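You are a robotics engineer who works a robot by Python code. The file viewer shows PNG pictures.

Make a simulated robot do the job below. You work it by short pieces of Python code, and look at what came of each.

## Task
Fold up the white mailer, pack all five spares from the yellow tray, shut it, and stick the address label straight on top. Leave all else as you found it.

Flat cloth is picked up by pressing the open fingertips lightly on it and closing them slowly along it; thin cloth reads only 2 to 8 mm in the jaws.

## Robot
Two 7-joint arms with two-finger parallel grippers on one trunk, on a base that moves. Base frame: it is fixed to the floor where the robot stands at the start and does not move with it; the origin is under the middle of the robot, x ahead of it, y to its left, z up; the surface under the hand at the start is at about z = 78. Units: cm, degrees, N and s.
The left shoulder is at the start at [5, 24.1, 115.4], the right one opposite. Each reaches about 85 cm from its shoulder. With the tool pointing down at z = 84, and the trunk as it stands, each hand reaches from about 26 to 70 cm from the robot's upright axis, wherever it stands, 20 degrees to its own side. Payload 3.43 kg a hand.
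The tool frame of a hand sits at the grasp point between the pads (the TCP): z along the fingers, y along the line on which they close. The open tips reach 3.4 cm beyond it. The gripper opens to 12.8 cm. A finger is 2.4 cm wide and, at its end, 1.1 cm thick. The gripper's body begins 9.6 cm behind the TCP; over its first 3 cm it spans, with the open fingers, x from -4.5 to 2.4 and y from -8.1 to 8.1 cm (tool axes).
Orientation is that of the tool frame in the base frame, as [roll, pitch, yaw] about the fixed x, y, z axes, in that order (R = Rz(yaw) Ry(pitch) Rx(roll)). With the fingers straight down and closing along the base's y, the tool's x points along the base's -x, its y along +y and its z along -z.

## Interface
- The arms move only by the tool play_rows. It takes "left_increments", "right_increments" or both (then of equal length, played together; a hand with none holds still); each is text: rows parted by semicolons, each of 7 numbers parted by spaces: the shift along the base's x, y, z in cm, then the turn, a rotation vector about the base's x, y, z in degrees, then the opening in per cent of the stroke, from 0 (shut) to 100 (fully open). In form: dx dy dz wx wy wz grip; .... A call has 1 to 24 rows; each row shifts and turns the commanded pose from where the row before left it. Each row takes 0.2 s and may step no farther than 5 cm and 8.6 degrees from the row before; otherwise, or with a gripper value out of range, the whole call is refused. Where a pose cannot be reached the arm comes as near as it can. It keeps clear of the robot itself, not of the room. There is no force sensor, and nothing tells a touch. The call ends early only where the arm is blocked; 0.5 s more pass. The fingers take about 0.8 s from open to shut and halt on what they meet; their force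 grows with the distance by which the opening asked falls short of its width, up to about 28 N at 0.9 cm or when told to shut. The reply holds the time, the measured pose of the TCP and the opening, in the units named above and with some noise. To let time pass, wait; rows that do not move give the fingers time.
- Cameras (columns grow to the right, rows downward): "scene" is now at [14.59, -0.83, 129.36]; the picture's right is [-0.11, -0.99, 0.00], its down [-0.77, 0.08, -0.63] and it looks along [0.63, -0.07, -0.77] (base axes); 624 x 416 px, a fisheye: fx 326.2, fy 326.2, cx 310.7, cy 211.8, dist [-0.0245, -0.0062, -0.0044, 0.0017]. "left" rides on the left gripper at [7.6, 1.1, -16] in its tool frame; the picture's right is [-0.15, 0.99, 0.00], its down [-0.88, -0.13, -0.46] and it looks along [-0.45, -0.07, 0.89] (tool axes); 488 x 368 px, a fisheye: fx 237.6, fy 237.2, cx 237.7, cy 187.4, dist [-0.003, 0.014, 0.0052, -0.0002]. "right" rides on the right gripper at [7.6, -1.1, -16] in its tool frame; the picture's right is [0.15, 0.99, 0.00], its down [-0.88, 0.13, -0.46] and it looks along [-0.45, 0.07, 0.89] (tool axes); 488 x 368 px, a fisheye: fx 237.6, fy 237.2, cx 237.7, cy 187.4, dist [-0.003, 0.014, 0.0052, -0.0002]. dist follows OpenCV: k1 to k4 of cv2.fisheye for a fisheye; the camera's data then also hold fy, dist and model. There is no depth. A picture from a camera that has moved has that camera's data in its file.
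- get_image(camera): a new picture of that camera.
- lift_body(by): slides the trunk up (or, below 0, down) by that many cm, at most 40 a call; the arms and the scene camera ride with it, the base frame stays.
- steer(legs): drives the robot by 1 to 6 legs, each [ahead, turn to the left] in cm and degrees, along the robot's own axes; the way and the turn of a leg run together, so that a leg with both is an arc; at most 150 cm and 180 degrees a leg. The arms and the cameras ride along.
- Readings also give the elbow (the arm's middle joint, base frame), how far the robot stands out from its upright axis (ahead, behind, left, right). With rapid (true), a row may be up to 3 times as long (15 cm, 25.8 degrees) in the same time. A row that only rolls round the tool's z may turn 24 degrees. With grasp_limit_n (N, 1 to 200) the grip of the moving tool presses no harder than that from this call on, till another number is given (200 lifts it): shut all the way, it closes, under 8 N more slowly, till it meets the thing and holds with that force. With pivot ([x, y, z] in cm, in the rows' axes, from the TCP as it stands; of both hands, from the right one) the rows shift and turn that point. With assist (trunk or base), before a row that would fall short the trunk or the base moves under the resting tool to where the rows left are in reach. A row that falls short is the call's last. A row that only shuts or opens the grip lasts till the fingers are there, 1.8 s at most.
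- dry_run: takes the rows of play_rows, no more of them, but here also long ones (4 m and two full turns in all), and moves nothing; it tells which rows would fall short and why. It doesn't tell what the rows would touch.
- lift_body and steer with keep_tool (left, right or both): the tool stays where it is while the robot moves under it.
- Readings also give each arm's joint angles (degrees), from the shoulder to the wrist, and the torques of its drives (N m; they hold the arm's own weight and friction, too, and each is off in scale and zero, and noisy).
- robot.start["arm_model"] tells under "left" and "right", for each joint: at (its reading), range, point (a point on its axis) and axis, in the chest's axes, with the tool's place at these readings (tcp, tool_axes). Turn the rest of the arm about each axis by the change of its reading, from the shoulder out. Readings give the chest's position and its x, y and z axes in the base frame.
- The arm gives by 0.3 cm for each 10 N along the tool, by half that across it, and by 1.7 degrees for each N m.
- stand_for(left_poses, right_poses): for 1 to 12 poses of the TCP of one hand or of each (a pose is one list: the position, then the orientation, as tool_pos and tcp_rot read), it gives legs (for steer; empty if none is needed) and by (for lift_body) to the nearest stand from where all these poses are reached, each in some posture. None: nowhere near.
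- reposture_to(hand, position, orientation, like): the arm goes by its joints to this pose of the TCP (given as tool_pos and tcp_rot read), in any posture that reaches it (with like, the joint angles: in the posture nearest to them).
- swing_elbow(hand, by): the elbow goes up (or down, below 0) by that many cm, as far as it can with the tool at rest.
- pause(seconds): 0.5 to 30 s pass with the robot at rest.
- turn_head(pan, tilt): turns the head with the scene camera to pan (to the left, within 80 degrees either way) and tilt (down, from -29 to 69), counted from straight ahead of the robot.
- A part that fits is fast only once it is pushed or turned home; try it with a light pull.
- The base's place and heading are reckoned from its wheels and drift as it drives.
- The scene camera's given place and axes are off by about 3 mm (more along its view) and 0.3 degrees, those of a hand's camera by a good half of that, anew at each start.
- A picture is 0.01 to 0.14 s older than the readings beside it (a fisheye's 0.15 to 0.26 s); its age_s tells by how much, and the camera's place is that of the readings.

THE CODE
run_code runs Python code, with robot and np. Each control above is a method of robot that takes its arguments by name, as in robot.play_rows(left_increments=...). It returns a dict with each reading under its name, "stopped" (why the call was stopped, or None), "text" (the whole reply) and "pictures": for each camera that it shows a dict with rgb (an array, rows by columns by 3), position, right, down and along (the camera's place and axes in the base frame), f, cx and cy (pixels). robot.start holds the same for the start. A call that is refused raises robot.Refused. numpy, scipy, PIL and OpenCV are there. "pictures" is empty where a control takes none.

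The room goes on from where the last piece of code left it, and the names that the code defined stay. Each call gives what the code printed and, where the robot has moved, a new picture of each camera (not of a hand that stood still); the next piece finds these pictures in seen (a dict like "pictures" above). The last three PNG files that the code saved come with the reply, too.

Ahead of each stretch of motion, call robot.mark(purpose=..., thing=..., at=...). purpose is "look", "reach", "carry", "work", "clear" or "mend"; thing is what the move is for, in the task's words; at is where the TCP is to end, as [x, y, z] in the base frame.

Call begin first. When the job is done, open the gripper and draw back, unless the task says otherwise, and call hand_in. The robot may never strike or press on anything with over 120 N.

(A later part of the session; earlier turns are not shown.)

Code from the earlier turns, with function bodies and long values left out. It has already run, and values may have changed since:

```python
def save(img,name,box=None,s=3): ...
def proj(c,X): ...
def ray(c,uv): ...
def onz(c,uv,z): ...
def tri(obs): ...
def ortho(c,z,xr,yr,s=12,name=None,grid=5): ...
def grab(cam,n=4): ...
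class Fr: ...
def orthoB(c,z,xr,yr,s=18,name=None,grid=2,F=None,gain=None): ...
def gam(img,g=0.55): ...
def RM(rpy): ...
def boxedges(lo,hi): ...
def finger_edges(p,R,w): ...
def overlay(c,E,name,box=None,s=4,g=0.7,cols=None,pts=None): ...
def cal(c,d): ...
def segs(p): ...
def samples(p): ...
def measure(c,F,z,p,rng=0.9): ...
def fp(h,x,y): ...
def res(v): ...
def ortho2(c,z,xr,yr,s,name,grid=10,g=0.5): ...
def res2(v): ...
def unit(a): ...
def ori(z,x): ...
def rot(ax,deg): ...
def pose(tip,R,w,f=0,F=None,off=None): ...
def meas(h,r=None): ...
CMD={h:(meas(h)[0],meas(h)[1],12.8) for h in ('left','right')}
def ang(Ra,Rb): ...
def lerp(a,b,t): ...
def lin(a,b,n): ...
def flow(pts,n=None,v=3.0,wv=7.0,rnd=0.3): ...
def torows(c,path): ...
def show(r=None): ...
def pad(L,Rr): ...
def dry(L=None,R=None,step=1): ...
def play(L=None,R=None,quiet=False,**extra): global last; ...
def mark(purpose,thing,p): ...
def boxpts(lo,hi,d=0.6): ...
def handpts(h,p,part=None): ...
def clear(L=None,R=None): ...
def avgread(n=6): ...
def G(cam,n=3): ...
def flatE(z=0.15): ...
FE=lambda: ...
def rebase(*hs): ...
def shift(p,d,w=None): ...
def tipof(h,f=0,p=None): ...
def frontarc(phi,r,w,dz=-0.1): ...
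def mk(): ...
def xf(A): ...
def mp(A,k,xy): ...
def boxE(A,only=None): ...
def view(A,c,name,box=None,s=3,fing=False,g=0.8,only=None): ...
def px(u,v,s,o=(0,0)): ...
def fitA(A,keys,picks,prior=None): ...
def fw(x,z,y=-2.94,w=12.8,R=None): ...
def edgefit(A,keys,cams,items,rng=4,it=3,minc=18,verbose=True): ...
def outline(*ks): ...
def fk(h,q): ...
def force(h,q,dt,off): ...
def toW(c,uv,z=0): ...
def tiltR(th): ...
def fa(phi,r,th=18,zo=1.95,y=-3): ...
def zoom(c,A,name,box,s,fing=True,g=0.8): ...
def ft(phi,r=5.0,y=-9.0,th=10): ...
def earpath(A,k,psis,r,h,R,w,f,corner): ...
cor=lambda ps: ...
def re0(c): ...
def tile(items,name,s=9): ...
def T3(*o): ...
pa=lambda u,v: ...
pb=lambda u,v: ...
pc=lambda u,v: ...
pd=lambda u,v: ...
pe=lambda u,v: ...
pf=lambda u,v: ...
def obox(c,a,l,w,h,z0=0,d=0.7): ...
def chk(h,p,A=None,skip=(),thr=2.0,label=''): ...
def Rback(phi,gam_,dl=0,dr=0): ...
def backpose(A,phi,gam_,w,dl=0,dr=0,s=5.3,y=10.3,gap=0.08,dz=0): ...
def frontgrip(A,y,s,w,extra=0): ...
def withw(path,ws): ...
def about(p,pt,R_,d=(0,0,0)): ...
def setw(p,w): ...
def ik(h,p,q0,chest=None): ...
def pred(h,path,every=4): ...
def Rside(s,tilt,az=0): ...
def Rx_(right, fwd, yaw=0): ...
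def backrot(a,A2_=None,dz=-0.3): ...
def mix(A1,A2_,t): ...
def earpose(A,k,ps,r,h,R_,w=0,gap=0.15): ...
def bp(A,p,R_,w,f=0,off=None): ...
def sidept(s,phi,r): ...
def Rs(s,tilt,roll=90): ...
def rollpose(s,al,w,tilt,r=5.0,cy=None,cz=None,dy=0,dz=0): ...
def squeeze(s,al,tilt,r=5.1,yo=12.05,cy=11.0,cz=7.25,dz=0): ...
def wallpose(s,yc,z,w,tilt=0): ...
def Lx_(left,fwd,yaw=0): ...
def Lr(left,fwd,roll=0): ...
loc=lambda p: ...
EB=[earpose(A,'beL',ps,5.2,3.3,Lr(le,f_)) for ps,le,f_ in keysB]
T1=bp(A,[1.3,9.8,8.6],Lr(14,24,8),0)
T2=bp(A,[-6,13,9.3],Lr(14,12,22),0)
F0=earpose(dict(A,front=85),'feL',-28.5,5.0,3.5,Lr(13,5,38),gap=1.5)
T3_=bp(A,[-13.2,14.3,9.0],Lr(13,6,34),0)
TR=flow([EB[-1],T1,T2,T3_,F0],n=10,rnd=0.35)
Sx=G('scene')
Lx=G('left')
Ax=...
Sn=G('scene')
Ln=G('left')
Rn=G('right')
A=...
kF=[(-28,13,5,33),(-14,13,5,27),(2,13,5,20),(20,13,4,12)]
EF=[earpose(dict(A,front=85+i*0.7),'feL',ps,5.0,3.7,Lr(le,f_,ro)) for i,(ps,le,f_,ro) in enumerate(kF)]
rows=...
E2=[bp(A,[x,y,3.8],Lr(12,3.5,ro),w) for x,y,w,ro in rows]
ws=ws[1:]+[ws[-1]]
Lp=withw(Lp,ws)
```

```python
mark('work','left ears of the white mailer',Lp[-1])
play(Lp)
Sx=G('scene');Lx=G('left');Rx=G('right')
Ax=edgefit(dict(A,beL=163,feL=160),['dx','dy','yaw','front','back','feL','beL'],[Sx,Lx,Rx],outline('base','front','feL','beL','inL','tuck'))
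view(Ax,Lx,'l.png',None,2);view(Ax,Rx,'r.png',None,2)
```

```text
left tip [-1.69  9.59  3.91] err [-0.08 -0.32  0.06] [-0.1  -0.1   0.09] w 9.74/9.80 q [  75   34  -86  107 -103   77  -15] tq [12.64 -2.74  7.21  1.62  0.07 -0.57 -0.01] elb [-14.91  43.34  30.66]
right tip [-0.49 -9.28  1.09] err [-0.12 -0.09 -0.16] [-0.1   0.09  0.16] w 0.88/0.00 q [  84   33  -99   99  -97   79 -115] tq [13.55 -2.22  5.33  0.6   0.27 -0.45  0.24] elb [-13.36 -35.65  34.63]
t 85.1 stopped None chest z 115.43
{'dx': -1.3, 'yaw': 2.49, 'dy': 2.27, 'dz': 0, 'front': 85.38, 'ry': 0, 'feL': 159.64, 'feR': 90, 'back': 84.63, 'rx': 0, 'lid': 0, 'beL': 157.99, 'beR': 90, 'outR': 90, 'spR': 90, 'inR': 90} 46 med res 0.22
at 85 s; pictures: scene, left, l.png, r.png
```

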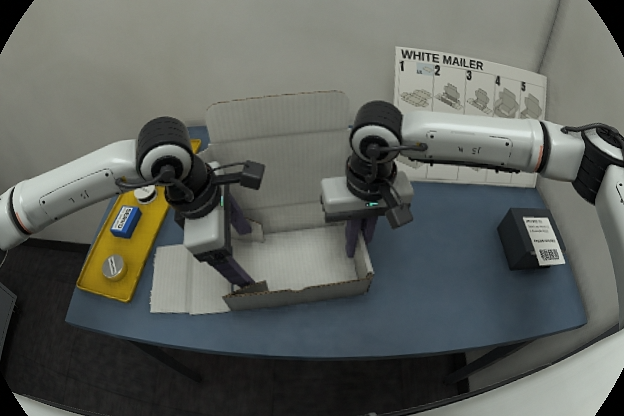

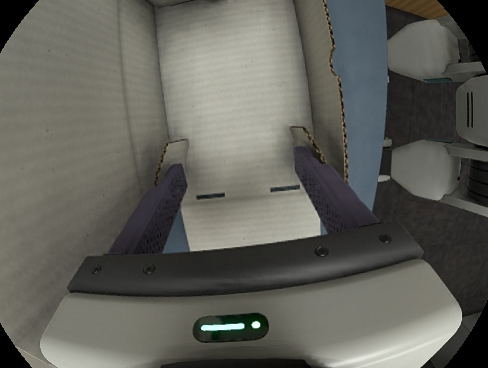

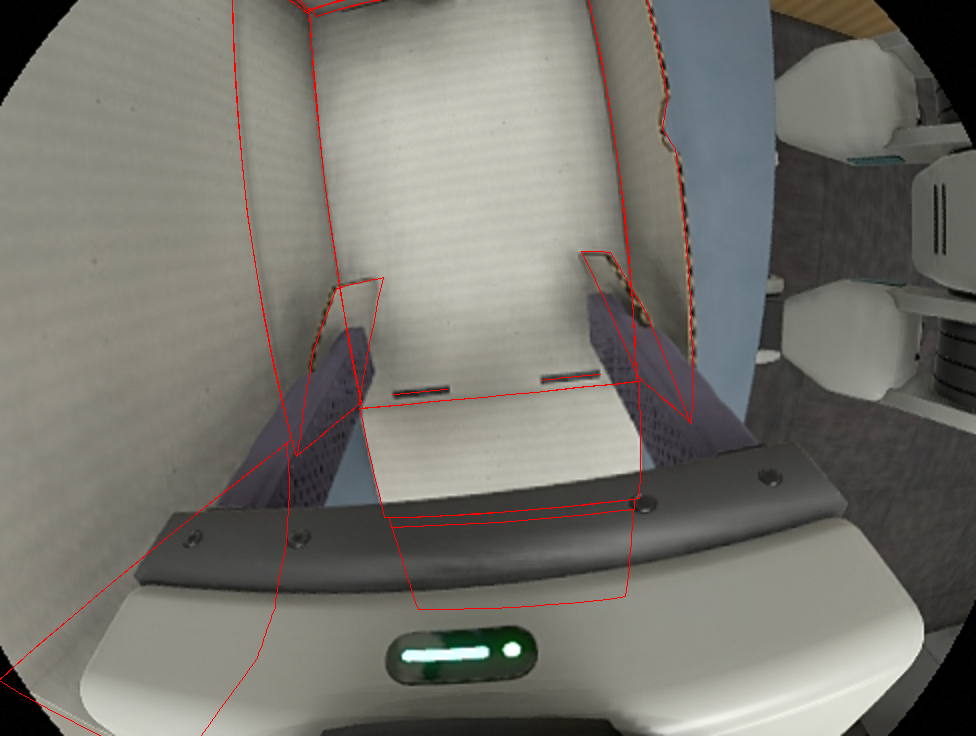

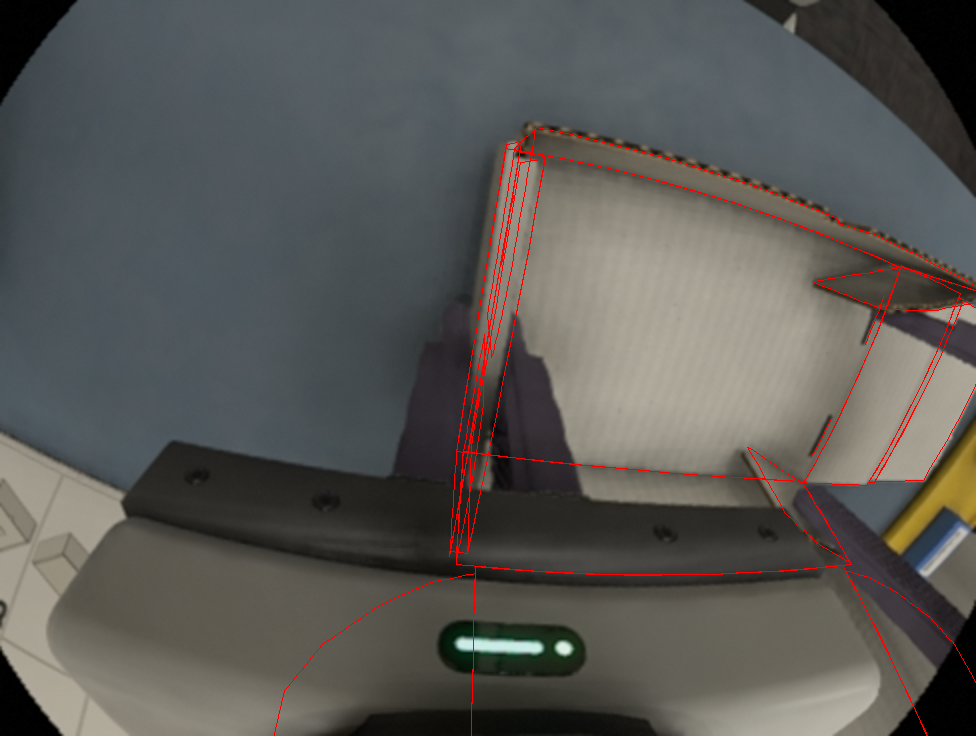

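```python
A.update(dx=-1.22,dy=2.2,yaw=2.6,front=85,back=87.5,feL=88,beL=88)
Tb=xf(A)['base']
def Atip(A,rho,py=-11.9):
    q=np.array([0,py,0.]);t=rot('z',A['yaw'])@(q-rot('x',rho)@q)
    return dict(A,rx=rho,dx=A['dx']+t[0],dy=A['dy']+t[1],dz=t[2])
Rhold=CMD['right']
def holder(rho,A0=None,p=None):
    A0=A0 or A;T=xf(A0)['base'];return about(p or Rhold,T[0]@[0,-11.9,0]+T[1],rot(T[0][:,0],rho))
rows=[(7.7,10.8),(7.7,10.8),(7.7,10.8),(8.3,8.7),(9.3,6.6),(10.8,5.2),(12.6,4.2),(14.6,2.6)]
back_=[bp(A,[-0.1,y,3.8],Lr(12,3.5,0),w) for y,w in rows]
WAIT=bp(A,[0.3,28.9,2.5],Rs(1,31),0)
via=bp(A,[0.3,27.6,4.2],Lr(28,0.5,80),0)
out_=flow([setw(back_[-1],0),via,WAIT],n=13,rnd=0.4)
Lp=back_+out_
Rp=[Rhold]*(len(Lp)-2)+[holder(r) for r in (1,3,5.2,7.3,8.6,9)]
for p in Lp[7:]: chk('left',p,A,thr=2.0,label='%s w%.1f'%(loc(p),p[2]))
pred('left',Lp);pred('right',Rp,30)
print([round(float(ang(a[1],b[1])),1) for a,b in zip([CMD['left']]+Lp[:-1],Lp)],len(Rp))
for r in (3,6,9): chk('left',WAIT,Atip(A,r),thr=2.0,label='rho %d'%r)
```

```text
[-0.1 14.6  3.8] w2.6 f: feL 1.8 beL 1.8 | b: 
[-0.  15.3  3.8] w0.0 f:  | b: 
[ 0.  16.5  3.8] w0.0 f:  | b: 
[ 0.1 17.7  3.9] w0.0 f:  | b: 
[ 0.2 18.9  3.9] w0.0 f:  | b: 
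[ 0.2 20.1  4. ] w0.0 f:  | b: 
[ 0.3 21.3  4. ] w0.0 f:  | b: 
[ 0.3 22.6  4. ] w0.0 f:  | b: 
[ 0.3 23.8  4.1] w0.0 f:  | b: 
[ 0.3 25.   4.1] w0.0 f:  | b: 
[ 0.3 26.3  4.2] w0.0 f:  | b: 
[ 0.3 27.5  4.1] w0.0 f:  | b: 
[ 0.3 28.5  3.1] w0.0 f: tray 1.3 | b: 
[ 0.3 28.9  2.5] w0.0 f: tray 0.8 tin 2.0 table 2.0 | b: 
left 0 [  75   34  -86  107 -103   77  -15] elbow [-14.7  43.3  30.8] 0.00
left 4 [  75   37  -85  108 -102   77  -17] elbow [-15.5  44.6  30.9] 0.00
left 8 [  74   48  -85  112 -100   75  -28] elbow [-19.2  49.3  31.6] 0.00
left 12 [ 72  61 -83 113 -94  66 -70] elbow [-24.5  53.5  32.3] 0.00
left 16 [  69   69  -81  107  -81   64 -118] elbow [-28.3  55.7  33. ] 0.00
left 20 [  64   71  -79   98  -70   64 -161] elbow [-29.9  56.2  32.5] 0.00
right 0 [  84   32  -99   99  -97   79 -115] elbow [-13.4 -35.6  34.3] 0.00
right 24 [  82   39  -96  101  -94   72 -121] elbow [-15.6 -38.8  33.4] 0.00
[0.1, 0.0, 0.0, 0.0, 0.0, 0.0, 0.0, 0.0, 4.2, 7.6, 7.6, 7.6, 7.6, 7.6, 7.6, 7.6, 7.6, 7.6, 7.6, 7.6, 3.4] 25
rho 3 f: tray 0.8 inL 1.6 tin 2.0 table 2.0 | b: 
rho 6 f: tray 0.8 inL 1.7 tin 2.0 table 2.0 | b: 
rho 9 f: tray 0.8 tin 2.0 table 2.0 | b:
at 85 s; pictures: none, as the robot has not moved
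```

```python
mark('reach','left side flap of the white mailer',WAIT)
Rp=[Rhold]*(len(Lp)-2)+[holder(r) for r in (1.2,3.6,6.0,8.0,9)]
play(Lp,Rp)
Sn=G('scene');Ln=G('left');Rn=G('right')
At=edgefit(Atip(A,9),['dx','dy','dz','rx','yaw','front','back','feL','beL','outL'],[Sn,Ln,Rn],outline('base','front','feL','beL','inL','outL','tuck','wingL'),rng=6,it=4)
view(At,Sn,'s.png',(60,60,450,350),3);view(At,Ln,'l.png',None,2);view(At,Rn,'r.png',None,2)
```

```text
left tip [-2.3  31.03  2.85] err [-0.06 -0.05  0.3 ] [-0.1   0.1  -0.12] w 0.00/0.00 q [  62   71  -76   98  -71   65 -160] tq [9.44 6.13 6.44 1.25 0.43 0.03 0.04] elb [-30.4   56.04  32.06]
right tip [-0.57 -9.43  1.22] err [-0.21 -0.05 -0.09] [-0.    0.02  0.26] w 0.88/0.00 q [  81   40  -96  101  -94   72 -121] tq [13.48 -0.84  4.78  0.28  0.18 -0.24  0.1 ] elb [-15.8  -38.79  33.56]
t 90.3 stopped None chest z 115.43
{'dx': -1.37, 'yaw': 2.67, 'dy': 2.01, 'dz': 1.67, 'front': 85.48, 'ry': 0, 'feL': 83.29, 'feR': 90, 'back': 86.41, 'rx': 8.54, 'lid': 0, 'beL': 84.49, 'beR': 90, 'outR': 90, 'spR': 90, 'inR': 90, 'outL': 1.48} 103 med res 0.25
at 90 s; pictures: scene, right, left, s.png, l.png, r.png
```

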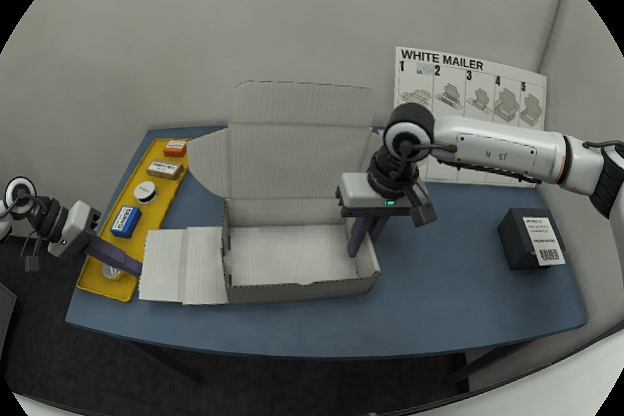

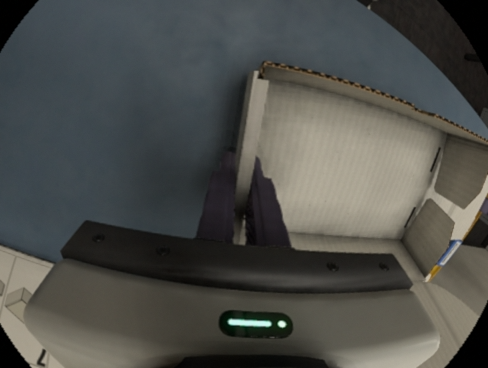

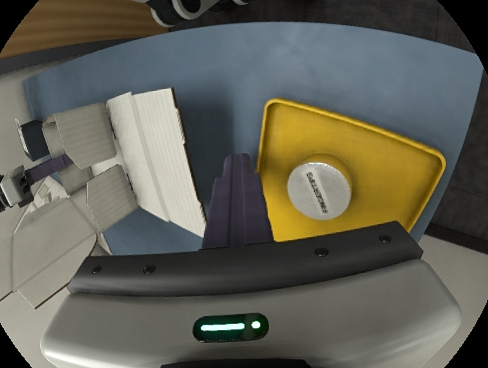

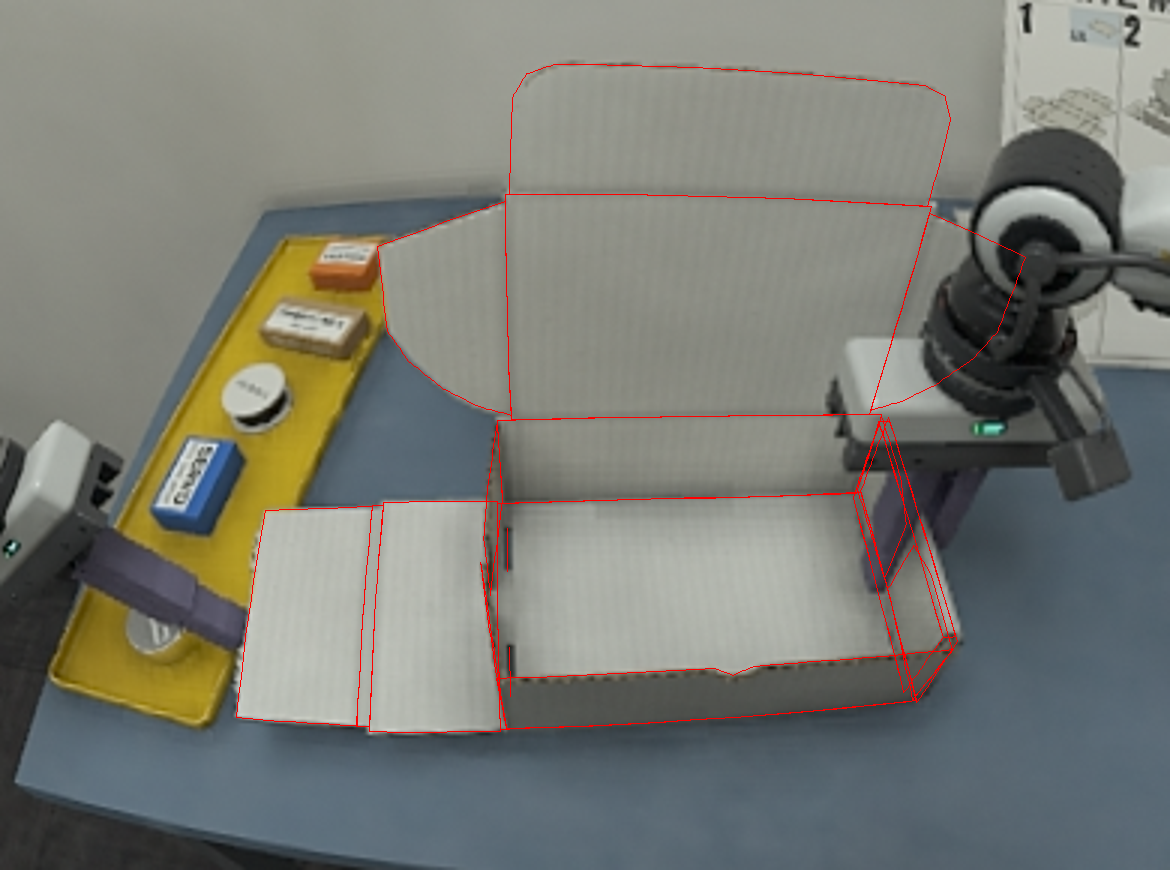

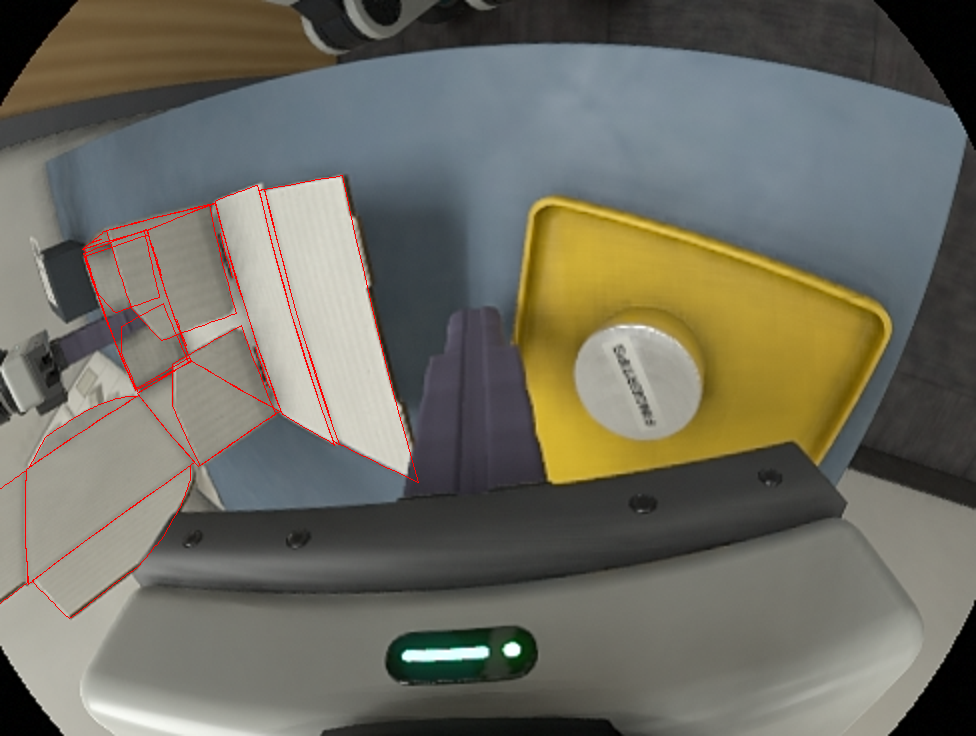

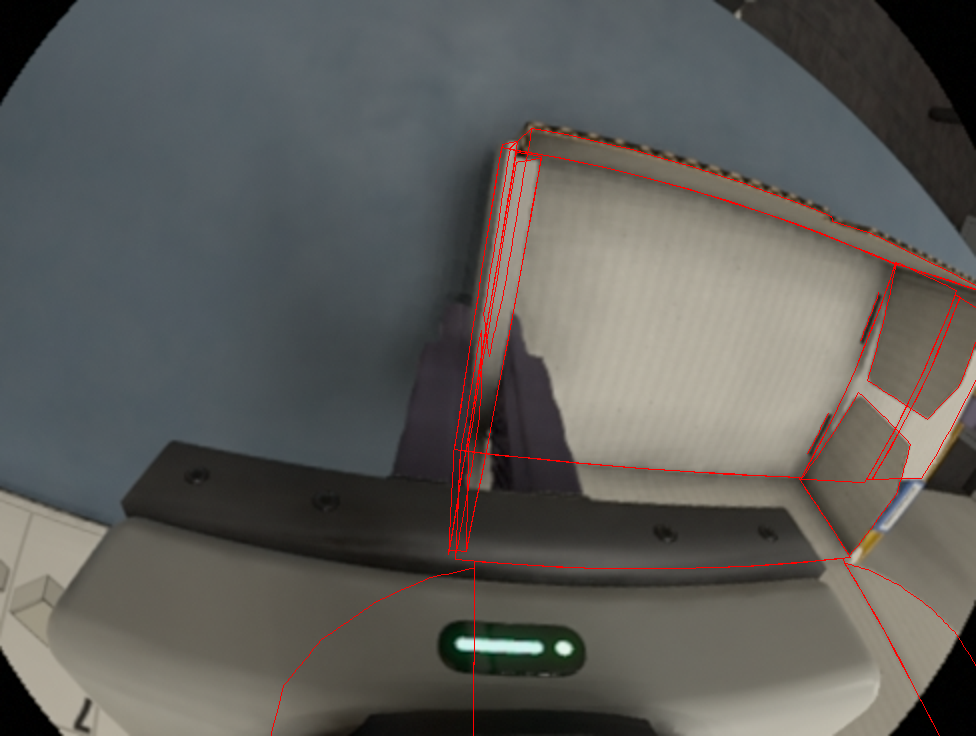

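```python
A.update(dx=-1.3,dy=2.15,yaw=2.65,front=85.3,back=86.5,feL=84,beL=84.5)
Tb=xf(A)['base']
def sidepose(rho,phi,r,off,tilt=31,gap=0):
    a=dict(Atip(A,rho*0.95),outL=phi);q=mp(a,'inL',(0.3,11.75+r))
    return pose(q+[0,gap,0],Tb[0]@Rs(1,tilt),0,off=off),a
e_=[0,-1.75,0.3];t_=[0,-1.25,3.4]
kS=[(9,1,14.6,e_,31,1.5),(9,2,14.6,e_,31,0.1),(9,7,14.6,e_,31,0),(8.5,14,14.6,e_,31,0),(7.3,23,14.6,e_,31,0),(5.7,32,14.6,e_,31,0),(4,42,14.6,e_,31,0),(2.4,52,14.6,e_,31,0),(1,62,12,t_,31,0),(0.2,71,12,t_,30.5,0),(0,79,12,t_,30,0),(0,85,12,t_,29.5,0),(0,88,12,t_,29,0)]
SL=[sidepose(*k) for k in kS];Lp=[s[0] for s in SL];Rp=[holder(k[0]) for k in kS]
for (p,a),k in zip(SL,kS): chk('left',p,a,thr=2.5,label='%s %s'%(k[:2],loc(p)))
RO=[rollpose(1,*k) for k in ((10,1.5,28,4.5),(24,3.5,27,4.7),(39,5.8,26,4.9),(55,7.8,25,5),(72,8.6,24,5.1),(90,8.6,23,5.1))]+[squeeze(1,98,20,yo=12.9)]+[squeeze(1,a,t) for a,t in ((109,17),(123,13),(138,9),(152,5))]
for p in RO: chk('left',p,dict(A,outL=90),skip=('inL','spL'),thr=2.5,label='%s w %.1f'%(loc(p),p[2]))
pred('left',Lp+RO,3);clear(Lp+RO,Rp);r=dry(Lp+RO,Rp)
```

```text
(9, 1) [ 0.4 27.3  2.4] f: inL 1.2 tray 1.3 table 1.9 | b: 
(9, 2) [ 0.3 25.8  2.6] f: inL 0.2 table 2.1 | b: 
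(9, 7) [ 0.3 25.5  3.9] f: inL 0.2 | b: 
(8.5, 14) [ 0.3 24.9  5.3] f: inL 0.1 | b: 
(7.3, 23) [ 0.3 24.1  6.6] f: inL 0.1 | b: 
(5.7, 32) [ 0.3 23.1  7.5] f: inL 0.0 | b: 
(4, 42) [ 0.3 21.8  8.5] f: inL 0.1 | b: 
(2.4, 52) [ 0.3 20.2  9.2] f: inL 0.1 | b: 
(1, 62) [ 0.3 18.3 10.4] f: inL 0.1 | b: 
(0.2, 71) [ 0.3 16.7 10.8] f: inL 0.1 | b: 
(0, 79) [ 0.3 15.1 11.2] f: inL 0.1 | b: 
(0, 85) [ 0.3 13.9 11.3] f: inL 0.1 | b: 
(0, 88) [ 0.3 13.3 11.4] f: inL 0.1 | b: 
[ 0.2 12.3 11.3] w 1.5 f:  | b: 
[ 0.2 12.  10.7] w 3.5 f:  | b: 
[ 0.2 11.9  9.8] w 5.8 f:  | b: 
[ 0.2 11.8  8.4] w 7.8 f:  | b: 
[ 0.2 10.4  7.4] w 8.6 f: feL 2.2 beL 2.2 | b: 
[ 0.2 10.1  5.8] w 8.6 f: feL 1.9 beL 1.9 outL 2.3 | b: 
[0.2 9.4 5.3] w 7.4 f: feL 0.7 beL 0.8 outL 1.2 | b: 
[0.2 9.1 4.7] w 6.1 f: feL 0.0 beL 0.1 outL 0.4 | b: 
[0.2 9.4 3.9] w 5.5 f: beL 0.1 feL 0.1 outL 0.4 | b: 
[0.2 9.8 3.1] w 4.5 f: beL 0.1 feL 0.1 outL 0.4 | b: 
[ 0.2 10.3  2.6] w 3.5 f: feL 0.1 beL 0.1 outL 0.3 table 2.4 base 2.5 | b: 
left 0 [  62   70  -77   99  -72   64 -158] elbow [-29.4  55.9  31.8] 0.00
left 3 [  65   69  -76  103  -74   66 -151] elbow [-28.7  55.7  32.3] 0.00
left 6 [  69   66  -75  106  -75   69 -143] elbow [-27.2  55.1  32.7] 0.00
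left 9 [  73   60  -75  109  -78   70 -133] elbow [-24.   53.4  32.7] 0.00
left 12 [  75   54  -76  109  -81   71 -126] elbow [-21.5  51.5  32.7] 0.00
left 15 [  76   50  -78  109  -85   71 -122] elbow [-19.9  50.1  32.4] 0.00
left 18 [  74   45  -82  107  -91   70 -118] elbow [-18.3  48.1  31. ] 0.00
left 21 [  76   37  -86  104  -97   76 -111] elbow [-15.3  44.5  31.4] 0.00
left 23 [  78   32  -89  102  -99   82 -108] elbow [-13.9  42.2  31.7] 0.00
hand-hand [34.9 33.5 33.1 32.  30.6 28.9 26.9 24.7 22.3 20.5 18.8 17.5 16.9 15.2 14.1 13.1 12.3 10.8 10.8 10.8 10.8 10.1  9.5  9.1] body over table L 10.0 R 12.9
every row is in reach
at 90 s; pictures: scene
```

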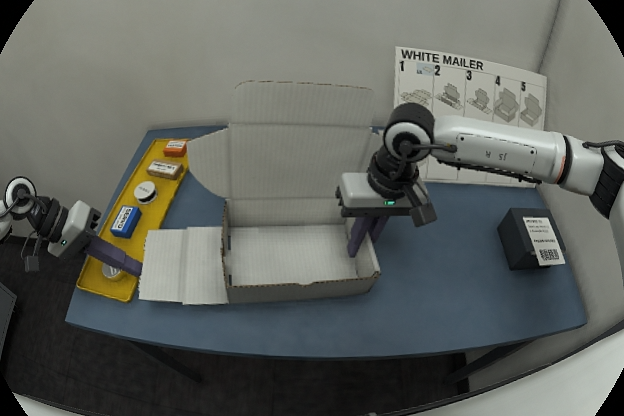

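```python
mark('work','left side wall of the white mailer',Lp[-1])
play(Lp,Rp)
Sn=G('scene');Ln=G('left');Rn=G('right')
At=edgefit(dict(A,outL=80,spL=5,inL=7),['dx','dy','yaw','front','back','outL','inL'],[Sn,Ln,Rn],outline('base','front','inL','outL','tuck'),rng=6,it=4)
view(At,Sn,'s.png',(60,60,450,350),3);view(At,Ln,'l.png',None,2);view(At,Rn,'r.png',None,2)
```

```text
left tip [-1.69 15.21 11.6 ] err [-0.08 -0.19  0.16] [-0.2  -0.01  0.03] w 0.00/0.00 q [  77   54  -78  110  -80   70 -125] tq [12.2  -0.21  6.39  1.26  0.31 -0.33  0.01] elb [-21.55  51.74  33.15]
right tip [-0.48 -9.16  1.17] err [-0.11  0.   -0.08] [0.39 0.12 0.16] w 0.88/0.00 q [  85   33 -100   99  -96   78 -115] tq [13.52 -1.89  4.51  0.66  0.13 -0.12  0.11] elb [-13.55 -35.93  34.4 ]
t 93.3 stopped None chest z 115.37
{'dx': -0.76, 'yaw': 2.85, 'dy': 1.94, 'dz': 0, 'front': 81.21, 'ry': 0, 'feL': 84, 'feR': 90, 'back': 87.73, 'rx': 0, 'lid': 0, 'beL': 84.5, 'beR': 90, 'outR': 90, 'spR': 90, 'inR': 90, 'outL': 73.67, 'spL': 5, 'inL': 6.36} 20 med res 0.02
at 93 s; pictures: scene, right, left, s.png, l.png, r.png
```

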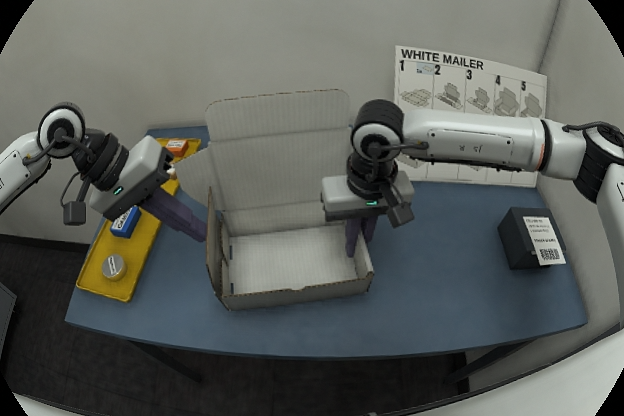

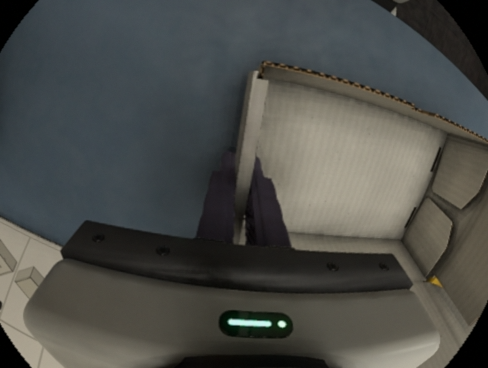

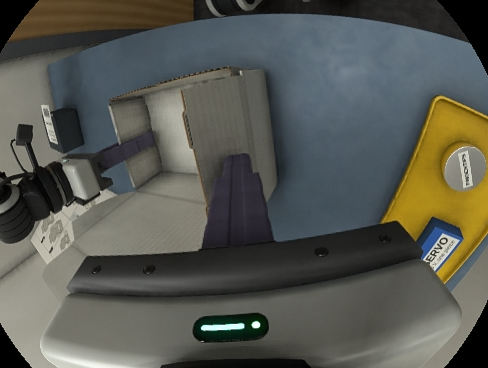

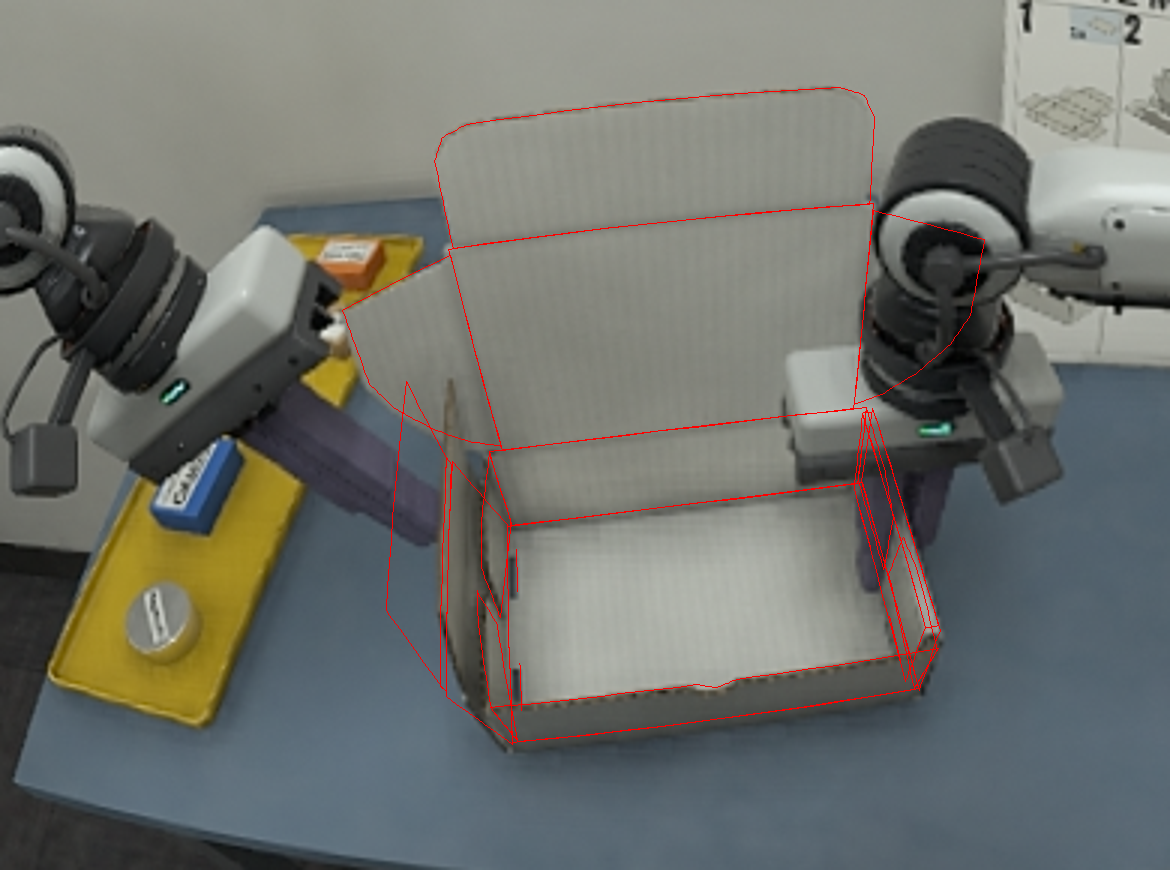

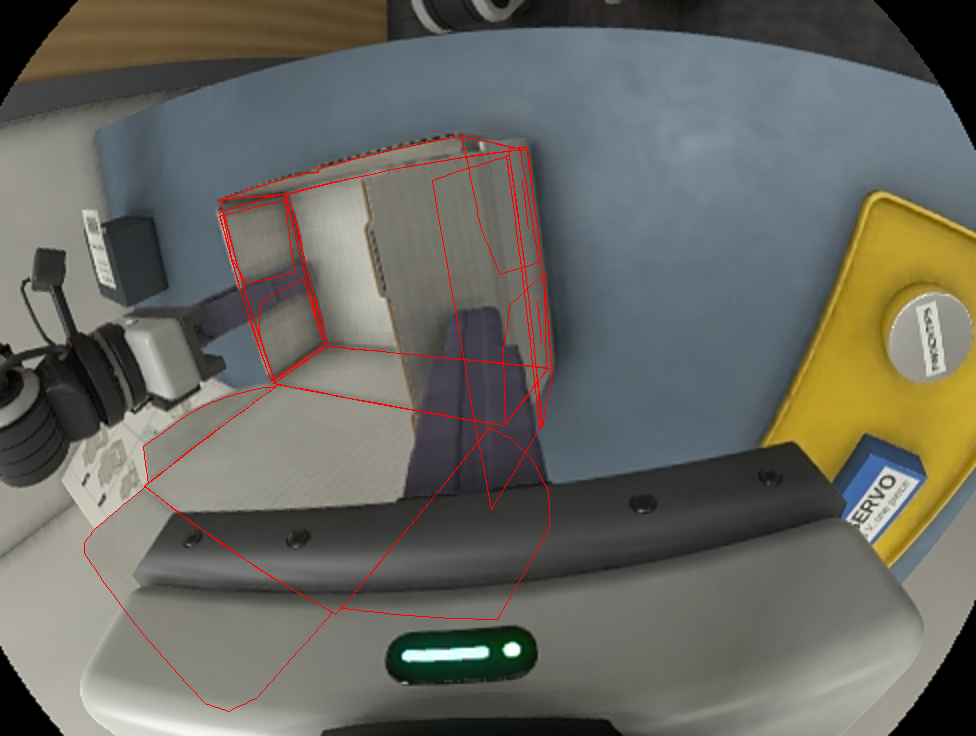

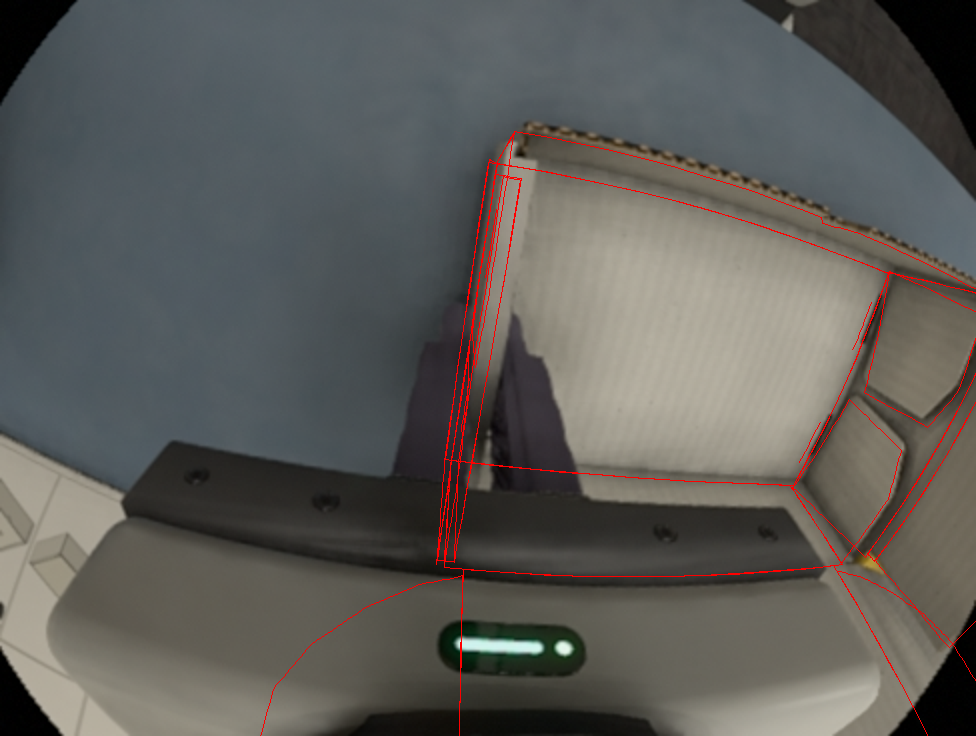

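```python
tile([(Ln,(165,55,290,130))],'l.png',9)
tile([(Sn,(195,175,250,315))],'s.png',8)
At=fitA(dict(A,outL=73,spL=15,inL=15),['outL','spL','inL'],[(Ln,'inL',(-7.1,26.79),px(361,180,2)),(Ln,'outL',(-7.75,19.0),px(527,140,2)),(Sn,'inL',(7.1,26.79),px(450,380,3,(60,60)))])
view(At,Ln,'l2.png',(90,50,300,240),5)
```

```text
{'dx': -1.3, 'yaw': 2.65, 'dy': 2.15, 'dz': 0, 'front': 85.3, 'ry': 0, 'feL': 84, 'feR': 90, 'back': 86.5, 'rx': 0, 'lid': 0, 'beL': 84.5, 'beR': 90, 'outR': 90, 'spR': 90, 'inR': 90, 'outL': 73.47, 'spL': 36.03, 'inL': 1.06} res [3.4 7.1 5.5]
at 93 s; pictures: l.png, s.png, l2.png
```

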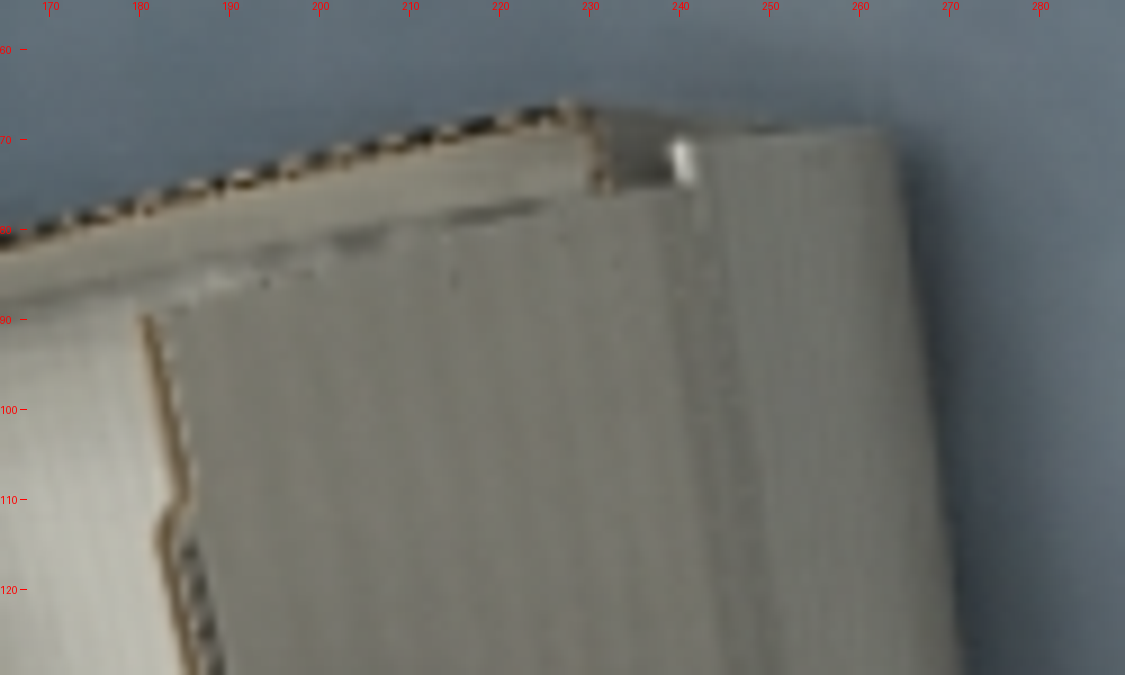

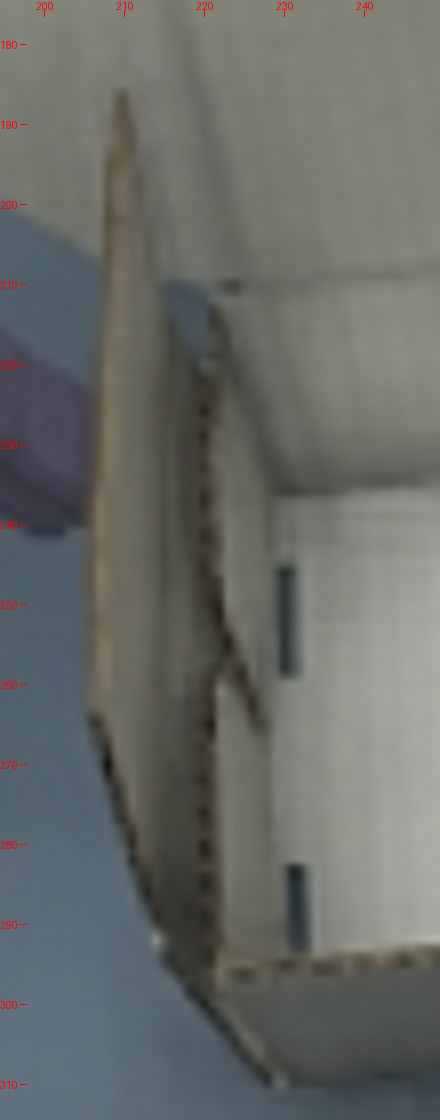

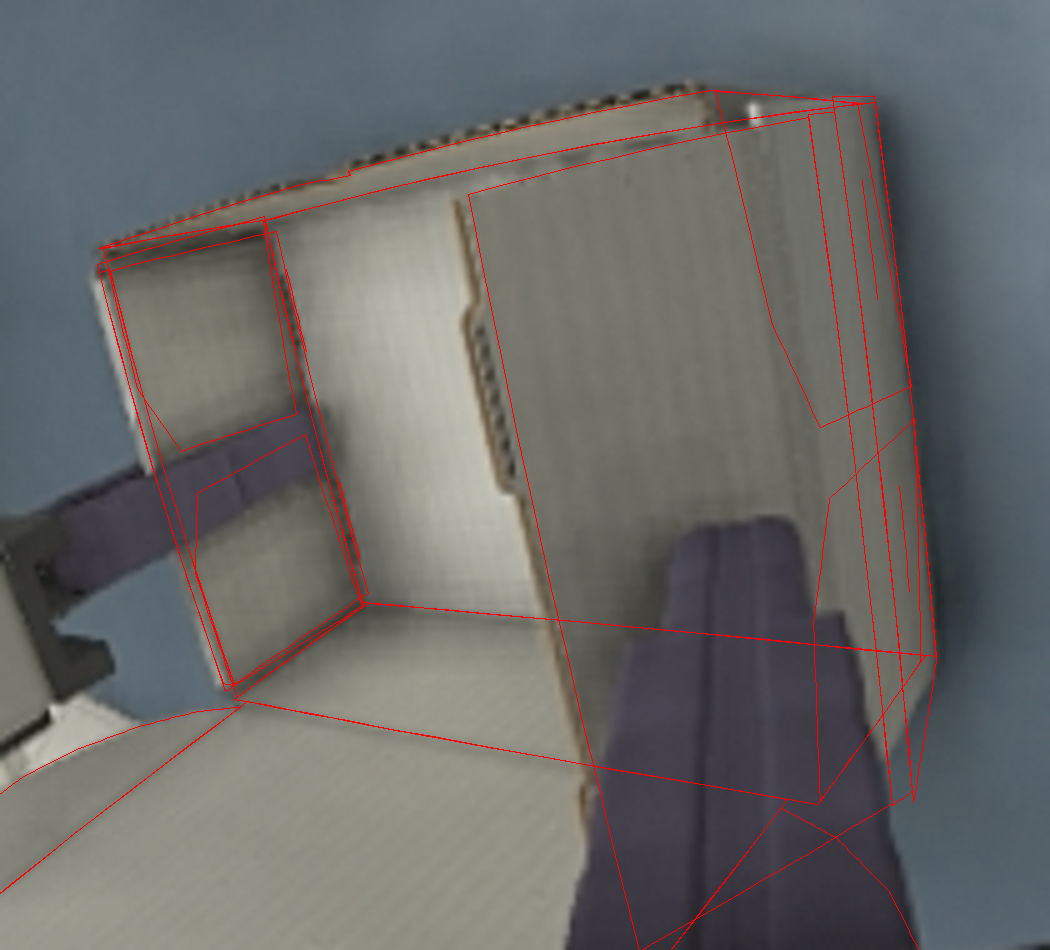

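```python
At=fitA(dict(A,outL=85,spL=5,inL=5),['outL','inL'],[(Ln,'inL',(-7.1,26.79),np.array([181,89.5])),(Ln,'outL',(-7.75,19.0),np.array([242,70.])),(Sn,'inL',(7.1,26.79),np.array([209.5,186])),(Sn,'inL',(-7.1,26.79),np.array([206.5,263.5])),(Sn,'outL',(-7.75,19.0),np.array([215,294.]))])
view(At,Ln,'l2.png',(90,50,300,240),5)
```

```text
{'dx': -1.3, 'yaw': 2.65, 'dy': 2.15, 'dz': 0, 'front': 85.3, 'ry': 0, 'feL': 84, 'feR': 90, 'back': 86.5, 'rx': 0, 'lid': 0, 'beL': 84.5, 'beR': 90, 'outR': 90, 'spR': 90, 'inR': 90, 'outL': 84.53, 'spL': 5, 'inL': 7.53} res [1.  0.7 1.2 0.2 0.9]
at 93 s; pictures: l2.png
```

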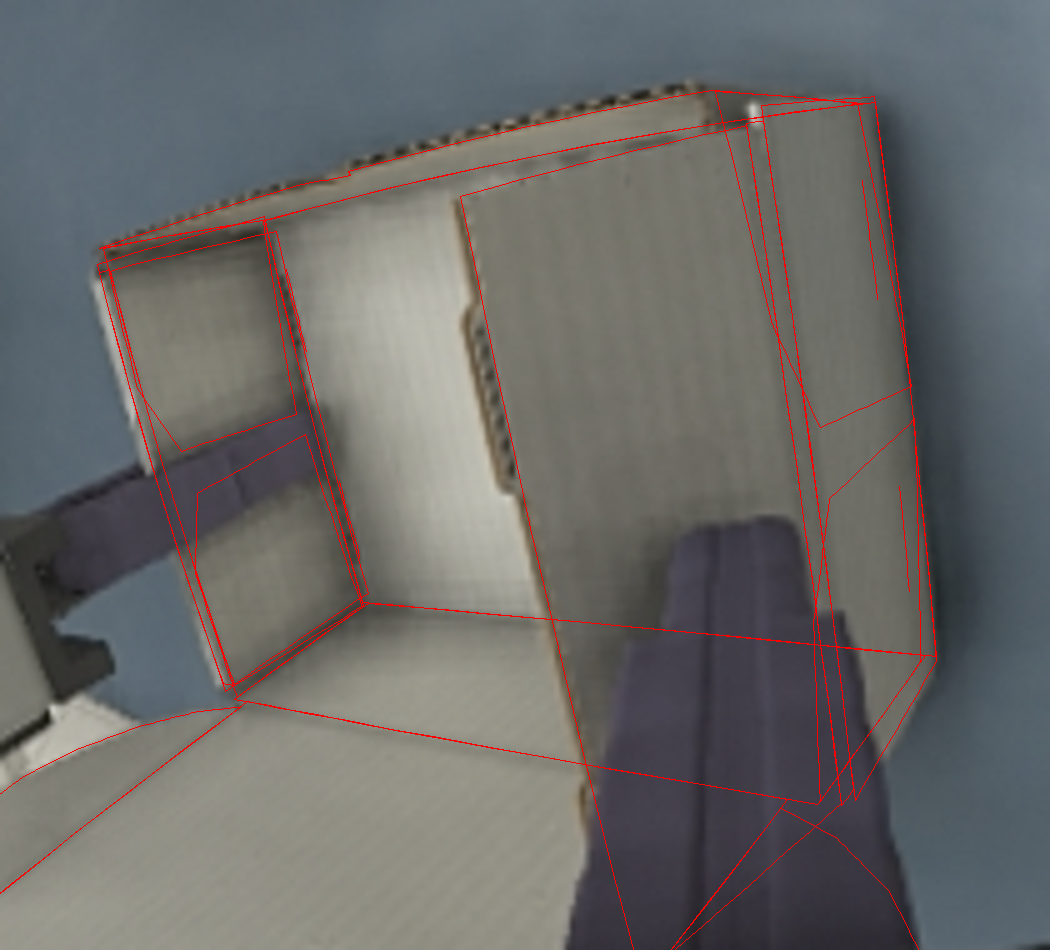

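```python
RO=[rollpose(1,*k) for k in ((10,1.5,29,4.5),(24,3.5,29,4.7),(39,5.8,29,4.9),(55,7.6,28,5),(72,8.2,27,5.1),(90,8.2,24,5.1))]+[squeeze(1,98,20,yo=12.7)]+[squeeze(1,a,t) for a,t in ((109,17),(123,13),(138,9),(150,5))]+[wallpose(1,10.3,1.5,3.7,2),wallpose(1,10.35,0.85,3.6)]
ws=np.array([p[2] for p in RO]);w2=np.r_[(ws[:-1]+ws[1:])/2,ws[-1]];w2[4:]=ws[4:]
RO=withw(RO,w2)
for p in RO: print(loc(p),round(p[2],1))
mark('work','left inner wall of the white mailer',RO[-1])
play(RO)
Sn=G('scene');Ln=G('left');Rn=G('right')
At=dict(A,outL=89,spL=80,inL=73)
view(At,Sn,'s.png',(150,150,400,330),4);view(At,Ln,'l.png',(130,40,380,260),4);view(At,Rn,'r.png',(330,110,488,300),5)
```

```text
[ 0.2 12.2 11.3] 2.5
[ 0.2 12.  10.7] 4.6
[ 0.2 11.8  9.6] 6.7
[ 0.2 11.6  8.3] 7.9
[ 0.2 10.1  7.3] 8.2
[0.2 9.9 5.8] 8.2
[0.2 9.3 5.3] 7.2
[0.2 9.1 4.7] 6.1
[0.2 9.4 3.9] 5.5
[0.2 9.8 3.1] 4.5
[ 0.2 10.2  2.7] 3.6
[ 0.2 10.3  1.5] 3.7
[ 0.2 10.4  0.8] 3.6
left tip [-1.63 12.31  1.19] err [-0.04 -0.17  0.29] [-0.31  0.19  0.23] w 3.62/3.60 q [  80   28  -94   99 -100   82 -105] tq [11.86 -1.32  5.92  1.01  0.04  0.    0.02] elb [-13.09  40.2   32.06]
right tip [-0.48 -9.15  1.16] err [-0.1   0.03 -0.09] [0.09 0.2  0.36] w 0.88/0.00 q [  85   33 -100   99  -96   78 -115] tq [13.57 -1.38  4.91  0.11  0.23 -0.15  0.13] elb [-13.52 -35.72  34.34]
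t 96.5 stopped None chest z 115.34
at 97 s; pictures: scene, left, s.png, l.png, r.png
```

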